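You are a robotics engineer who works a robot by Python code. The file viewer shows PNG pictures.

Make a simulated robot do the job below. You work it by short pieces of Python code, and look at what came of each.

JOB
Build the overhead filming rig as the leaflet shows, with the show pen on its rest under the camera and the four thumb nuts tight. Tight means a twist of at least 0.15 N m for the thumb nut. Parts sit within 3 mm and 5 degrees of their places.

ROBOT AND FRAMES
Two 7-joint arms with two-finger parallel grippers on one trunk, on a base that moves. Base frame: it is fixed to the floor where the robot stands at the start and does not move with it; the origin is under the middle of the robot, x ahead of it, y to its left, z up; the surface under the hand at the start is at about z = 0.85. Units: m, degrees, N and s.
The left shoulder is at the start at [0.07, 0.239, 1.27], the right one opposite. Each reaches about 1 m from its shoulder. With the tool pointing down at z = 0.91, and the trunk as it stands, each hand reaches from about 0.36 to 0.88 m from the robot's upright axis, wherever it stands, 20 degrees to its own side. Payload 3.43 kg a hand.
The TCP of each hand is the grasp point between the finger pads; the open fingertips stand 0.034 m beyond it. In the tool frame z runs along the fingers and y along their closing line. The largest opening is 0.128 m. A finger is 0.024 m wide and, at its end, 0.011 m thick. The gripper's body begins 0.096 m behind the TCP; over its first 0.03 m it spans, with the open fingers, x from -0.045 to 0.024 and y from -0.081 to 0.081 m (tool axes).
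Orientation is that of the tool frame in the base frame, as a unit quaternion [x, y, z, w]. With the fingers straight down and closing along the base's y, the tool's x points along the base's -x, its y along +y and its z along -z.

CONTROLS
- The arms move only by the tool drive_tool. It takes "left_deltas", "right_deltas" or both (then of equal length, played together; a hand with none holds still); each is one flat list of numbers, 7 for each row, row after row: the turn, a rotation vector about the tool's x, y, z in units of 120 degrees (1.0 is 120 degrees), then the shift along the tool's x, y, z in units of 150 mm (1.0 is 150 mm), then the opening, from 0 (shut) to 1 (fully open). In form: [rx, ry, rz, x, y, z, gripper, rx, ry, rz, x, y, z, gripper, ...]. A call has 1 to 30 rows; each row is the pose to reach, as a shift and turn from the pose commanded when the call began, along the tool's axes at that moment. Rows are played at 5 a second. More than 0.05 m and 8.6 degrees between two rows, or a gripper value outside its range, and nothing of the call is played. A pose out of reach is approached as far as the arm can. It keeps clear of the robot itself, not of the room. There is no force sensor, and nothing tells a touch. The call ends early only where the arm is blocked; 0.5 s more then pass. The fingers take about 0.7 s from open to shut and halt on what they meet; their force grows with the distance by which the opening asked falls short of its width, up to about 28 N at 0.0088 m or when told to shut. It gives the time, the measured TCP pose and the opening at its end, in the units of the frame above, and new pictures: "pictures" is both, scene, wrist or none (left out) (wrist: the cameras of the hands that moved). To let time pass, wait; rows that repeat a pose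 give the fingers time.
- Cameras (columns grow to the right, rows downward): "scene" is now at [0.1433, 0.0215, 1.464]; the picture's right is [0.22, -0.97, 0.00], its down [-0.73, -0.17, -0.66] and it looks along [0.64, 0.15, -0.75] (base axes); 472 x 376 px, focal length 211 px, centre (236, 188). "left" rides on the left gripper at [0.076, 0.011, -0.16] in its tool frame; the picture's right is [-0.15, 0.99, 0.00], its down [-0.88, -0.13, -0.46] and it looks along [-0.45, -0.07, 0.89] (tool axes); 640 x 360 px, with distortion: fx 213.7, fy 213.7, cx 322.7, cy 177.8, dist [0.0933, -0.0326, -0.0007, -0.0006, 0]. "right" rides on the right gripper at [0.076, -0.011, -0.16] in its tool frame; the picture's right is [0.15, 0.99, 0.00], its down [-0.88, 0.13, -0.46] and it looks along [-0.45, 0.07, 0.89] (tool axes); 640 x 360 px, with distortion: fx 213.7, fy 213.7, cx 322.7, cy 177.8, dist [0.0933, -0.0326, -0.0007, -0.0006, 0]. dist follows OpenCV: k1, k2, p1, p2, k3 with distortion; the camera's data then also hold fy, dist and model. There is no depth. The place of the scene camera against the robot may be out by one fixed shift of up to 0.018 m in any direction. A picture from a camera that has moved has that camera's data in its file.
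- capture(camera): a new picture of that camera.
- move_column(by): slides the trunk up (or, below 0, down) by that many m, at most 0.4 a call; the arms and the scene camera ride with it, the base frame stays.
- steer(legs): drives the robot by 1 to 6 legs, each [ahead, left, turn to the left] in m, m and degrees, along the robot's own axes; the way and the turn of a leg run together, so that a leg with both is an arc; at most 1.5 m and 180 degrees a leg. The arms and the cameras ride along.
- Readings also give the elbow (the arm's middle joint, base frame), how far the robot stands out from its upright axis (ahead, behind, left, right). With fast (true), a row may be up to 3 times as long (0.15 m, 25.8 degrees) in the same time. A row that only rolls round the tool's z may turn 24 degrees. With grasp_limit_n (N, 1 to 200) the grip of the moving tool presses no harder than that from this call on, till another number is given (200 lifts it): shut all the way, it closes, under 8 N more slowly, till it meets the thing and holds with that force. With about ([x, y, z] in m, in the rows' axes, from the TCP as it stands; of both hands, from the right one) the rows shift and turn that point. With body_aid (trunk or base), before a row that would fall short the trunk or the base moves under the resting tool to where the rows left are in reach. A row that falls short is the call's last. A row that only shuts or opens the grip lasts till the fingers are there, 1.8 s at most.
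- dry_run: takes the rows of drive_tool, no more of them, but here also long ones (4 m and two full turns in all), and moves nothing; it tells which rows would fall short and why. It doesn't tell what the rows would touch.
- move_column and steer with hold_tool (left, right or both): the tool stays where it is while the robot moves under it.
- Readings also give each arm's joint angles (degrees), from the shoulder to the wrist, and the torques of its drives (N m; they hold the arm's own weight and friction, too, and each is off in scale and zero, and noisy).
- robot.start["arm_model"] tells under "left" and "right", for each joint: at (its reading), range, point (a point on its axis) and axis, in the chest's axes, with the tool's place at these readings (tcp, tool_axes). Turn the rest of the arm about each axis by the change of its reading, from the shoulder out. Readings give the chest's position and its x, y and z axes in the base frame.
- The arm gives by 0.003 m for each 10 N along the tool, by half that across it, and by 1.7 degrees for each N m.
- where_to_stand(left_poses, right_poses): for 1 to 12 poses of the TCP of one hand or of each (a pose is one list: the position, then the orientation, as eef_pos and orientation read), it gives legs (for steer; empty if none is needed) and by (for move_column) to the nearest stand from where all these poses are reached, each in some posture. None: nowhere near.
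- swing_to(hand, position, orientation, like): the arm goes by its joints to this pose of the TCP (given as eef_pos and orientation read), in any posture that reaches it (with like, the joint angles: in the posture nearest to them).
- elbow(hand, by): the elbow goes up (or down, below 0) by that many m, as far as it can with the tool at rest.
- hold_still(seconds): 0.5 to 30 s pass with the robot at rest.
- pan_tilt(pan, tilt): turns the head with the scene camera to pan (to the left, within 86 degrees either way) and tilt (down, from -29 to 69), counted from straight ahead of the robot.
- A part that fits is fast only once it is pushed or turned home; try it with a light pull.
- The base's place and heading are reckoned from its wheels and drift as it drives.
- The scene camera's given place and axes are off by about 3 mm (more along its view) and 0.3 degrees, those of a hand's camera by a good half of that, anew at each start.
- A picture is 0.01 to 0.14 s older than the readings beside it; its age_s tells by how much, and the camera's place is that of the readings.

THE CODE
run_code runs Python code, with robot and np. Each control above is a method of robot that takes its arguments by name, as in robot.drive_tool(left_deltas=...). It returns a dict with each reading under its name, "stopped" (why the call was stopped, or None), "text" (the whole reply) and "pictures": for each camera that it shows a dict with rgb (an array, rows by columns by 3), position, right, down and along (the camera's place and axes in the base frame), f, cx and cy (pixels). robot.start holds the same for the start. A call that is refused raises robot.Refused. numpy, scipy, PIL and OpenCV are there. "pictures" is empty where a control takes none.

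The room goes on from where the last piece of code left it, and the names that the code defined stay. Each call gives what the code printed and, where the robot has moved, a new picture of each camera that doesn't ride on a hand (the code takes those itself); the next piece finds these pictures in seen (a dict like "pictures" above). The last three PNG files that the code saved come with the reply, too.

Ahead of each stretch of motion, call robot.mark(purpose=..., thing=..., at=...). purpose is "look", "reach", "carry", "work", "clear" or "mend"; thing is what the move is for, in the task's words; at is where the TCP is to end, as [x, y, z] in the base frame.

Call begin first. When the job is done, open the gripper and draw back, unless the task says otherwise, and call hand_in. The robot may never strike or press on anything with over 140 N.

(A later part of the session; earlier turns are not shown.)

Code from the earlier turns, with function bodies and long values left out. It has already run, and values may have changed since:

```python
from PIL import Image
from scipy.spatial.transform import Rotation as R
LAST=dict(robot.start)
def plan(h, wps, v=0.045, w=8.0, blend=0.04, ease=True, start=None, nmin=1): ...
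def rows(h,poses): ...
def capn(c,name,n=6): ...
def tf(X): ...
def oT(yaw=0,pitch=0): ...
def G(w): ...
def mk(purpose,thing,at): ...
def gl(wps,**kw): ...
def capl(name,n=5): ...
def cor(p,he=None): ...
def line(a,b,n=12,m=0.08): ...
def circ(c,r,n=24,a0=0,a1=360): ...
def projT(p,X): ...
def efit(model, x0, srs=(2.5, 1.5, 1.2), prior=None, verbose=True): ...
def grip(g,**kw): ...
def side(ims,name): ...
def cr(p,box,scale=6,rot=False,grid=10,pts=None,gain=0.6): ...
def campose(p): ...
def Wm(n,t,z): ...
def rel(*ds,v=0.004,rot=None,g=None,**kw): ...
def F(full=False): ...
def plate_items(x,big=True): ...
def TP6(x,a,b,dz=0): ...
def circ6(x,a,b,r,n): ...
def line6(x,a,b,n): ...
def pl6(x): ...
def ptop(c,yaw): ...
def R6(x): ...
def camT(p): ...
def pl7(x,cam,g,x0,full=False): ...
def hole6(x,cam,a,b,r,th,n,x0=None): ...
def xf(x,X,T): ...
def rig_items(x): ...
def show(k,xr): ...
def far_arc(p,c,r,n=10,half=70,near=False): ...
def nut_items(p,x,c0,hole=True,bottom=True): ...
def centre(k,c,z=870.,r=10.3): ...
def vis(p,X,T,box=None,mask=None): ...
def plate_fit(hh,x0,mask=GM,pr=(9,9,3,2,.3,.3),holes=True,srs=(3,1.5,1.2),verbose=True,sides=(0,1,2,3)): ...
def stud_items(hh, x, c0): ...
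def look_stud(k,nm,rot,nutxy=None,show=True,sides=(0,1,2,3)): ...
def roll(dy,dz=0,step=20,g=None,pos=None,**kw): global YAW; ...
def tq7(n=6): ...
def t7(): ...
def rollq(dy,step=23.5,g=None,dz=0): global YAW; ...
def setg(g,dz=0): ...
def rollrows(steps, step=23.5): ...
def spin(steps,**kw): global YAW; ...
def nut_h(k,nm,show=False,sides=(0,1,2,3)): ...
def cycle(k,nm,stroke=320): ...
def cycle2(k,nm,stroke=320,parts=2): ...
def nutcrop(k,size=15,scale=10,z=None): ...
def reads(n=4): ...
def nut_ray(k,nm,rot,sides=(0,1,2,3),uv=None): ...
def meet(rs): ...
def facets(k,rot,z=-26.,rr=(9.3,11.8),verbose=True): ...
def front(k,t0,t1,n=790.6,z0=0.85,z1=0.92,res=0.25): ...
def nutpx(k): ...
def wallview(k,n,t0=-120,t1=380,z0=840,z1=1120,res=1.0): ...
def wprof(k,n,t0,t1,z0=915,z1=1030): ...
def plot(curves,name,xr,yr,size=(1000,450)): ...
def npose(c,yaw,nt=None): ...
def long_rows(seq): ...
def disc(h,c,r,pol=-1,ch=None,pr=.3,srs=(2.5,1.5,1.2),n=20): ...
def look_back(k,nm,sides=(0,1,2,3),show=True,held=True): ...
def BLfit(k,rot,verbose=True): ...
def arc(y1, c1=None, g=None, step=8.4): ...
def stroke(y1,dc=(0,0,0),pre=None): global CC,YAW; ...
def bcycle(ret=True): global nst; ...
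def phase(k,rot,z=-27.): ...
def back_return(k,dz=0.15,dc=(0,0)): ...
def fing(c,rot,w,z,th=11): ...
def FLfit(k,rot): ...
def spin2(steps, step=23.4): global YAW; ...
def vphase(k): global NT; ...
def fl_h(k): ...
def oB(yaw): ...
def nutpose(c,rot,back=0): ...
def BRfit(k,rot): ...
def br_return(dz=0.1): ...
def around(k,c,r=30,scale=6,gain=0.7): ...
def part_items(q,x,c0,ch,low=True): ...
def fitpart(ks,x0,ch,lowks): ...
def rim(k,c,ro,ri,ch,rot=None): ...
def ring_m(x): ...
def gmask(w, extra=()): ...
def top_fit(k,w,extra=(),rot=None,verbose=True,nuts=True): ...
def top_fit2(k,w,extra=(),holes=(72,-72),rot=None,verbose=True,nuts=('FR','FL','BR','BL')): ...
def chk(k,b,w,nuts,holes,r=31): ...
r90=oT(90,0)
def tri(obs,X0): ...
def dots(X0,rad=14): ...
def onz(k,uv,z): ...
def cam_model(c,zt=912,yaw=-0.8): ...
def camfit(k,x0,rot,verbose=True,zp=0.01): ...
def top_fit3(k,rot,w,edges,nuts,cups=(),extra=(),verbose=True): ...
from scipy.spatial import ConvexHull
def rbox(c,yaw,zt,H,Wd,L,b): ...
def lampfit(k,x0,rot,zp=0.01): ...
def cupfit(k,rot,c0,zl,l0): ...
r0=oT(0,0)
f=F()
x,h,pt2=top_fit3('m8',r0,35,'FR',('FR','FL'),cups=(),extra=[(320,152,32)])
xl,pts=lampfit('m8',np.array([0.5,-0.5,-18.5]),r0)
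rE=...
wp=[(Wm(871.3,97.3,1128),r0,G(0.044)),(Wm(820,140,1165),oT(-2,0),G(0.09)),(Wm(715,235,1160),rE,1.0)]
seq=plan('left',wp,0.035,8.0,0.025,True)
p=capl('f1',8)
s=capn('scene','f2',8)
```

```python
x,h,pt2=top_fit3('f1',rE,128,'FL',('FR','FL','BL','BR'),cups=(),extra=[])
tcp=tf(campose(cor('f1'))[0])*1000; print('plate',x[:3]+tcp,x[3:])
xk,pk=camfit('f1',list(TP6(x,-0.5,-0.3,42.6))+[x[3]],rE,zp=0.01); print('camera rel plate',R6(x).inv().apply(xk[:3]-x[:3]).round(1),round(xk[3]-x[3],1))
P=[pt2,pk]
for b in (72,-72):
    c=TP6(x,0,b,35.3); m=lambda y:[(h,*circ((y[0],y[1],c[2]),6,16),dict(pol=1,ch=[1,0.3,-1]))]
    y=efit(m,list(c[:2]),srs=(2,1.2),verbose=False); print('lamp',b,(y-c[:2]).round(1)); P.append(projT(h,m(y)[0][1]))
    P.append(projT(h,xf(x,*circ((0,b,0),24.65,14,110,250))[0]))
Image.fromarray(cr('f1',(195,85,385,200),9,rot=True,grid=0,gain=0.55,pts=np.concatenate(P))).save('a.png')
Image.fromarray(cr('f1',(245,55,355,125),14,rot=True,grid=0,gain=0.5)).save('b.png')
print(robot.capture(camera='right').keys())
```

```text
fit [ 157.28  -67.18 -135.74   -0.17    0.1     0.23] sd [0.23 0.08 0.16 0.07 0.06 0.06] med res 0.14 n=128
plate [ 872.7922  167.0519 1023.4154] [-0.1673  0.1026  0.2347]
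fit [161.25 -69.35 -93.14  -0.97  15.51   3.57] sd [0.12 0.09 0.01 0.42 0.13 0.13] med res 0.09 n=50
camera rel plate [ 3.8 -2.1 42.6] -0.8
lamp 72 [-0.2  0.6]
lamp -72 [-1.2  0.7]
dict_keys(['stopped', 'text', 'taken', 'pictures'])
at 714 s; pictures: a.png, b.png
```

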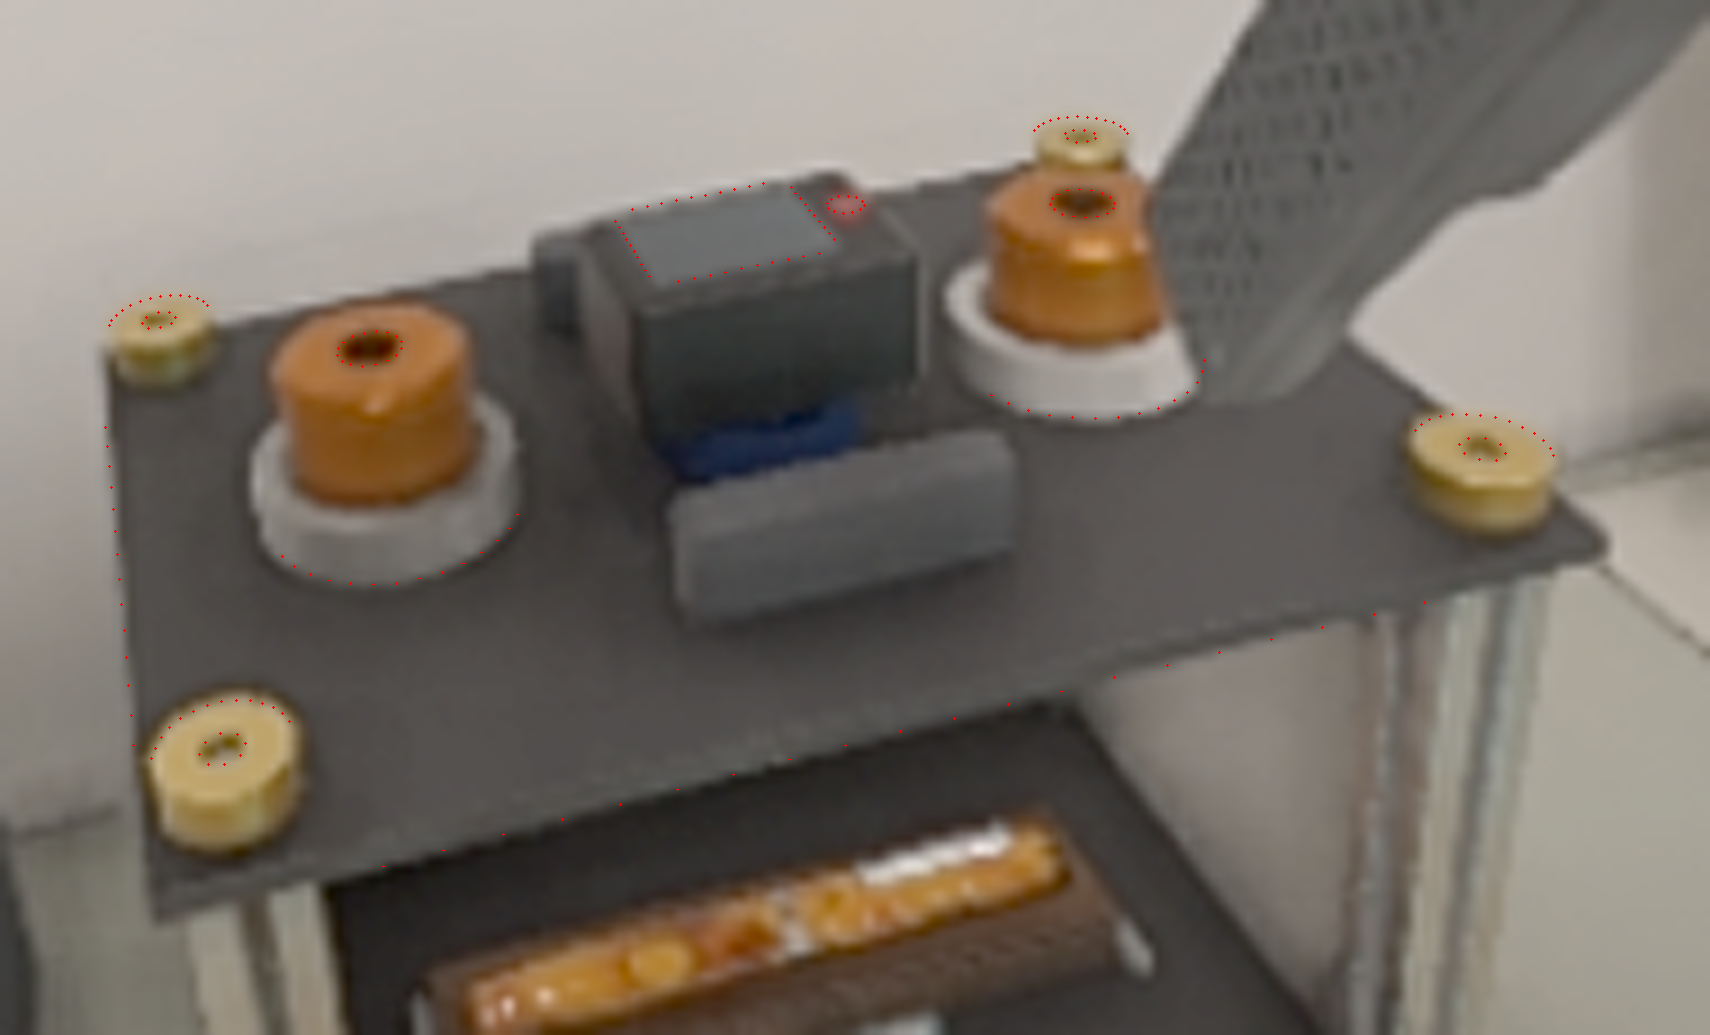

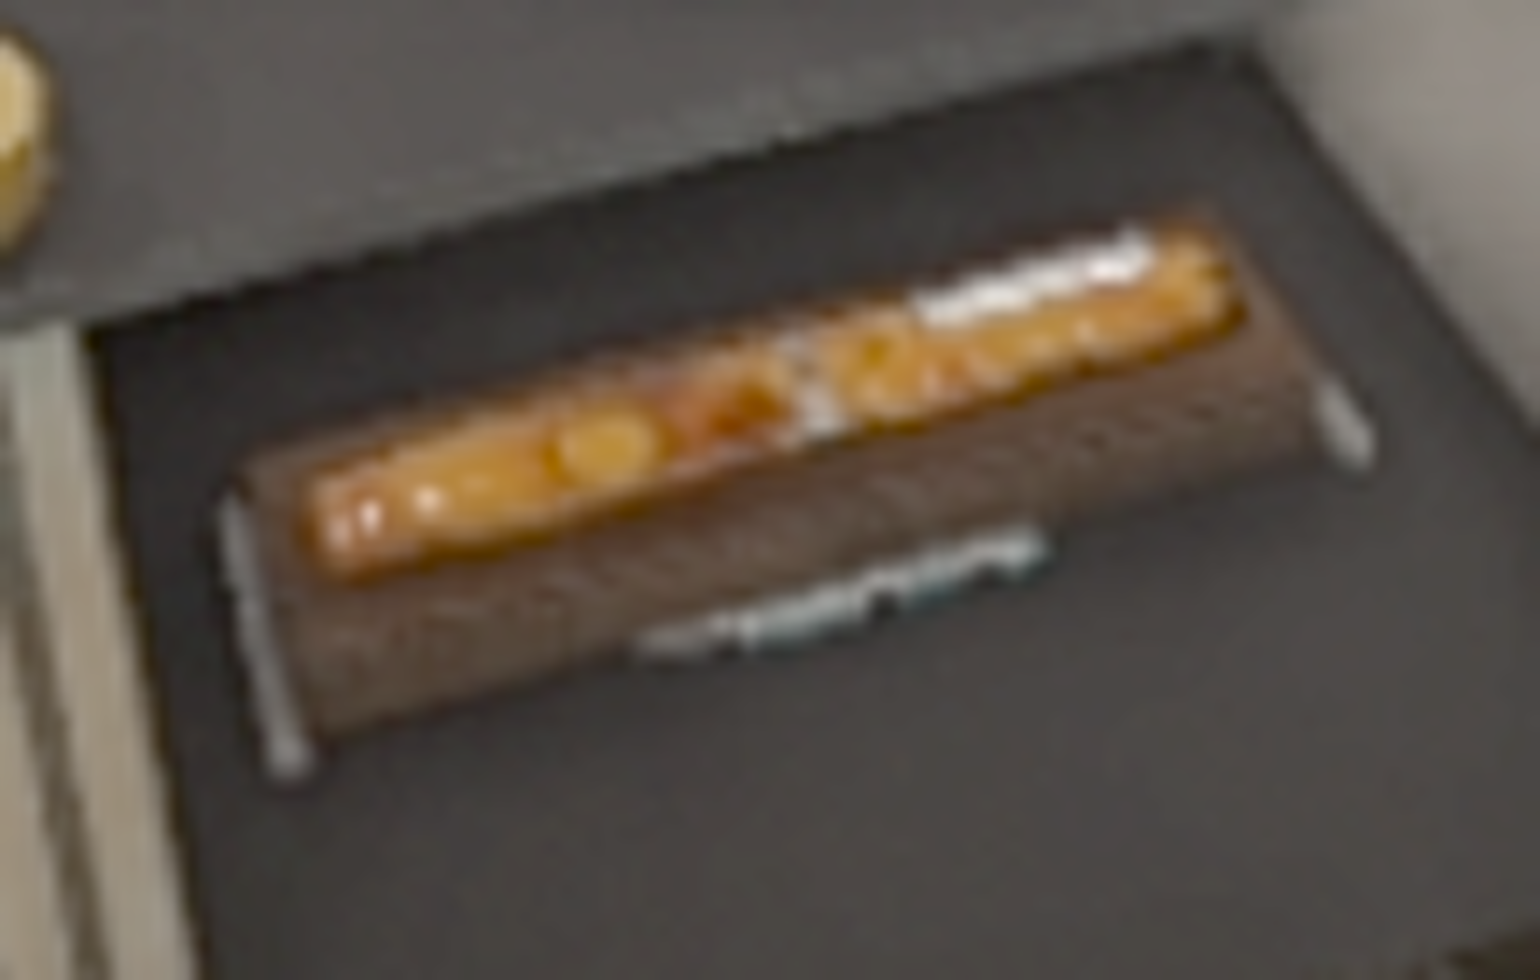

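```python
views=[('m2',r90,35,'BF',('FL',),[(320,152,32)]),('m7',r0,35,'FR',('FR','FL','BL'),[(320,152,32)]),('m8',r0,35,'FR',('FR','FL','BL'),[(320,152,32)]),('f1',rE,128,'FL',('FR','FL','BL','BR'),[])]
VV={}
for k,rot,w,e,nu,ex in views:
    x,h,_=top_fit3(k,rot,w,e,nu,extra=ex,verbose=False); VV[k]=(x,h)
def m(y):
    it=[]
    for k,(x,h) in VV.items():
        Rz=R.from_euler('z',y[3],degrees=True); P=lambda a,b,dz=0:TP6(x,*(np.array(y[:3])+Rz.apply([a,b,dz]))); w=15.05; o=dict(ch=[-0.7,0.7,1.5])
        it+=[(h,*line(P(w,-14.4),P(w,21.6),10,0.12),o),(h,*line(P(-w,-14.4),P(-w,21.6),10,0.12),o),(h,*line(P(-w,-14.6),P(w,-14.6),10,0.12),o),(h,*line(P(-w,21.8),P(w,21.8),10,0.12),o),(h,*circ(P(0,-21.5,0.4),3.0,12),dict(ch=[1,-0.5,-0.5]))]
    return it
y=efit(m,[0,0,44,0],srs=(2,1.5,1.2))
x,h=VV['f1']
ims=[]
for H in (30,32):
    Mb=rbox((0,0),y[3],y[2]-0.4,H,38.5,57,2.5)+np.array([y[0],y[1],0]); Mb=np.array([TP6(x,*q) for q in Mb]); uv=projT(h,Mb); hu=uv[ConvexHull(uv).vertices]
    hu=np.concatenate([np.linspace(hu[i],hu[(i+1)%len(hu)],max(1,int(np.linalg.norm(hu[i]-hu[(i+1)%len(hu)])/1.5)),endpoint=False) for i in range(len(hu))])
    rg=projT(h,xf(x,*circ((0.4,-0.35,12),21.6,24,100,260))[0])
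    ims.append(cr('f1',(270,138,325,188),16,rot=True,grid=0,gain=0.45,pts=np.r_[hu,rg]))
side(ims,'a')
side([cr('f1',(270,138,325,188),16,rot=True,grid=0,gain=0.45)],'b')
```

```text
fit [-0.33 -0.53 45.01  0.29] sd [0.09 0.07 0.17 0.26] med res 0.26 n=205
at 714 s; pictures: a.png, b.png
```

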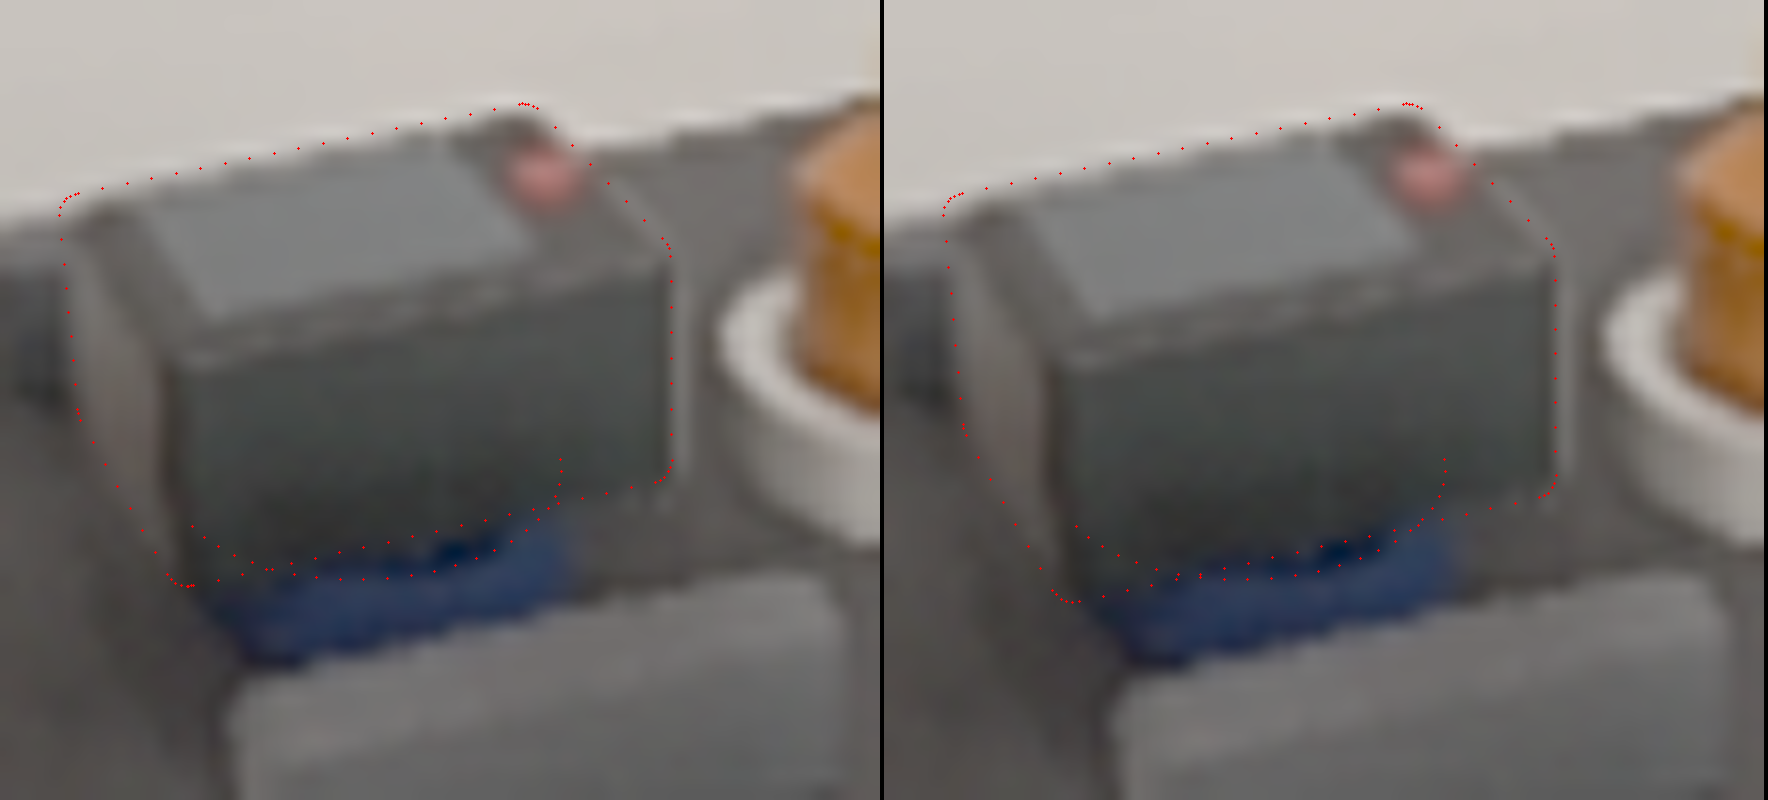

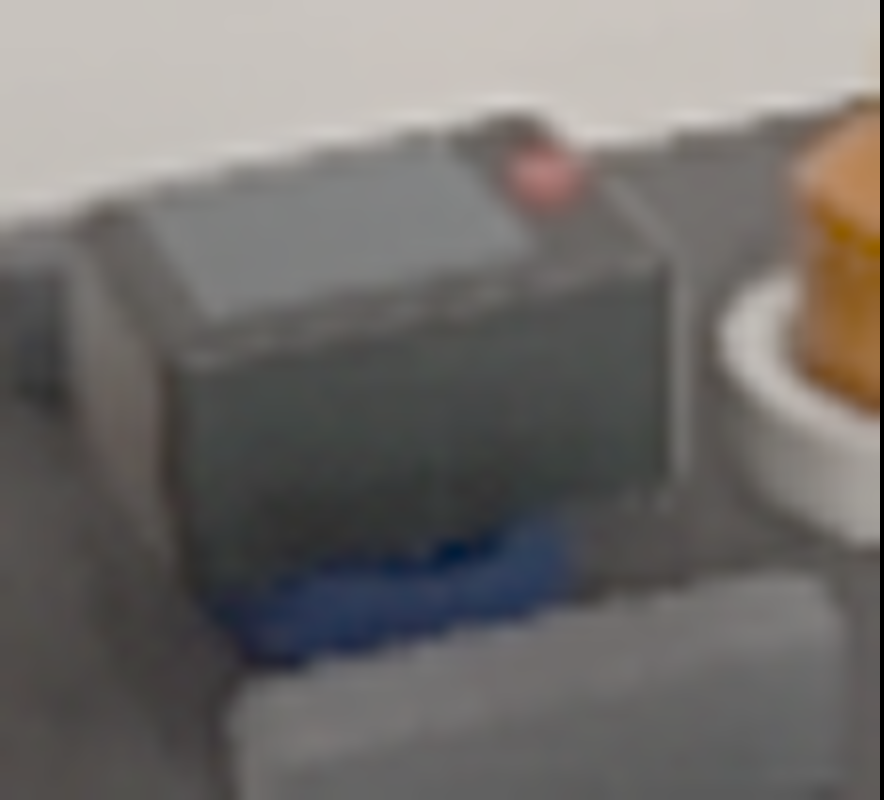

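Request:
hand_in()

```text
Handed in.
```

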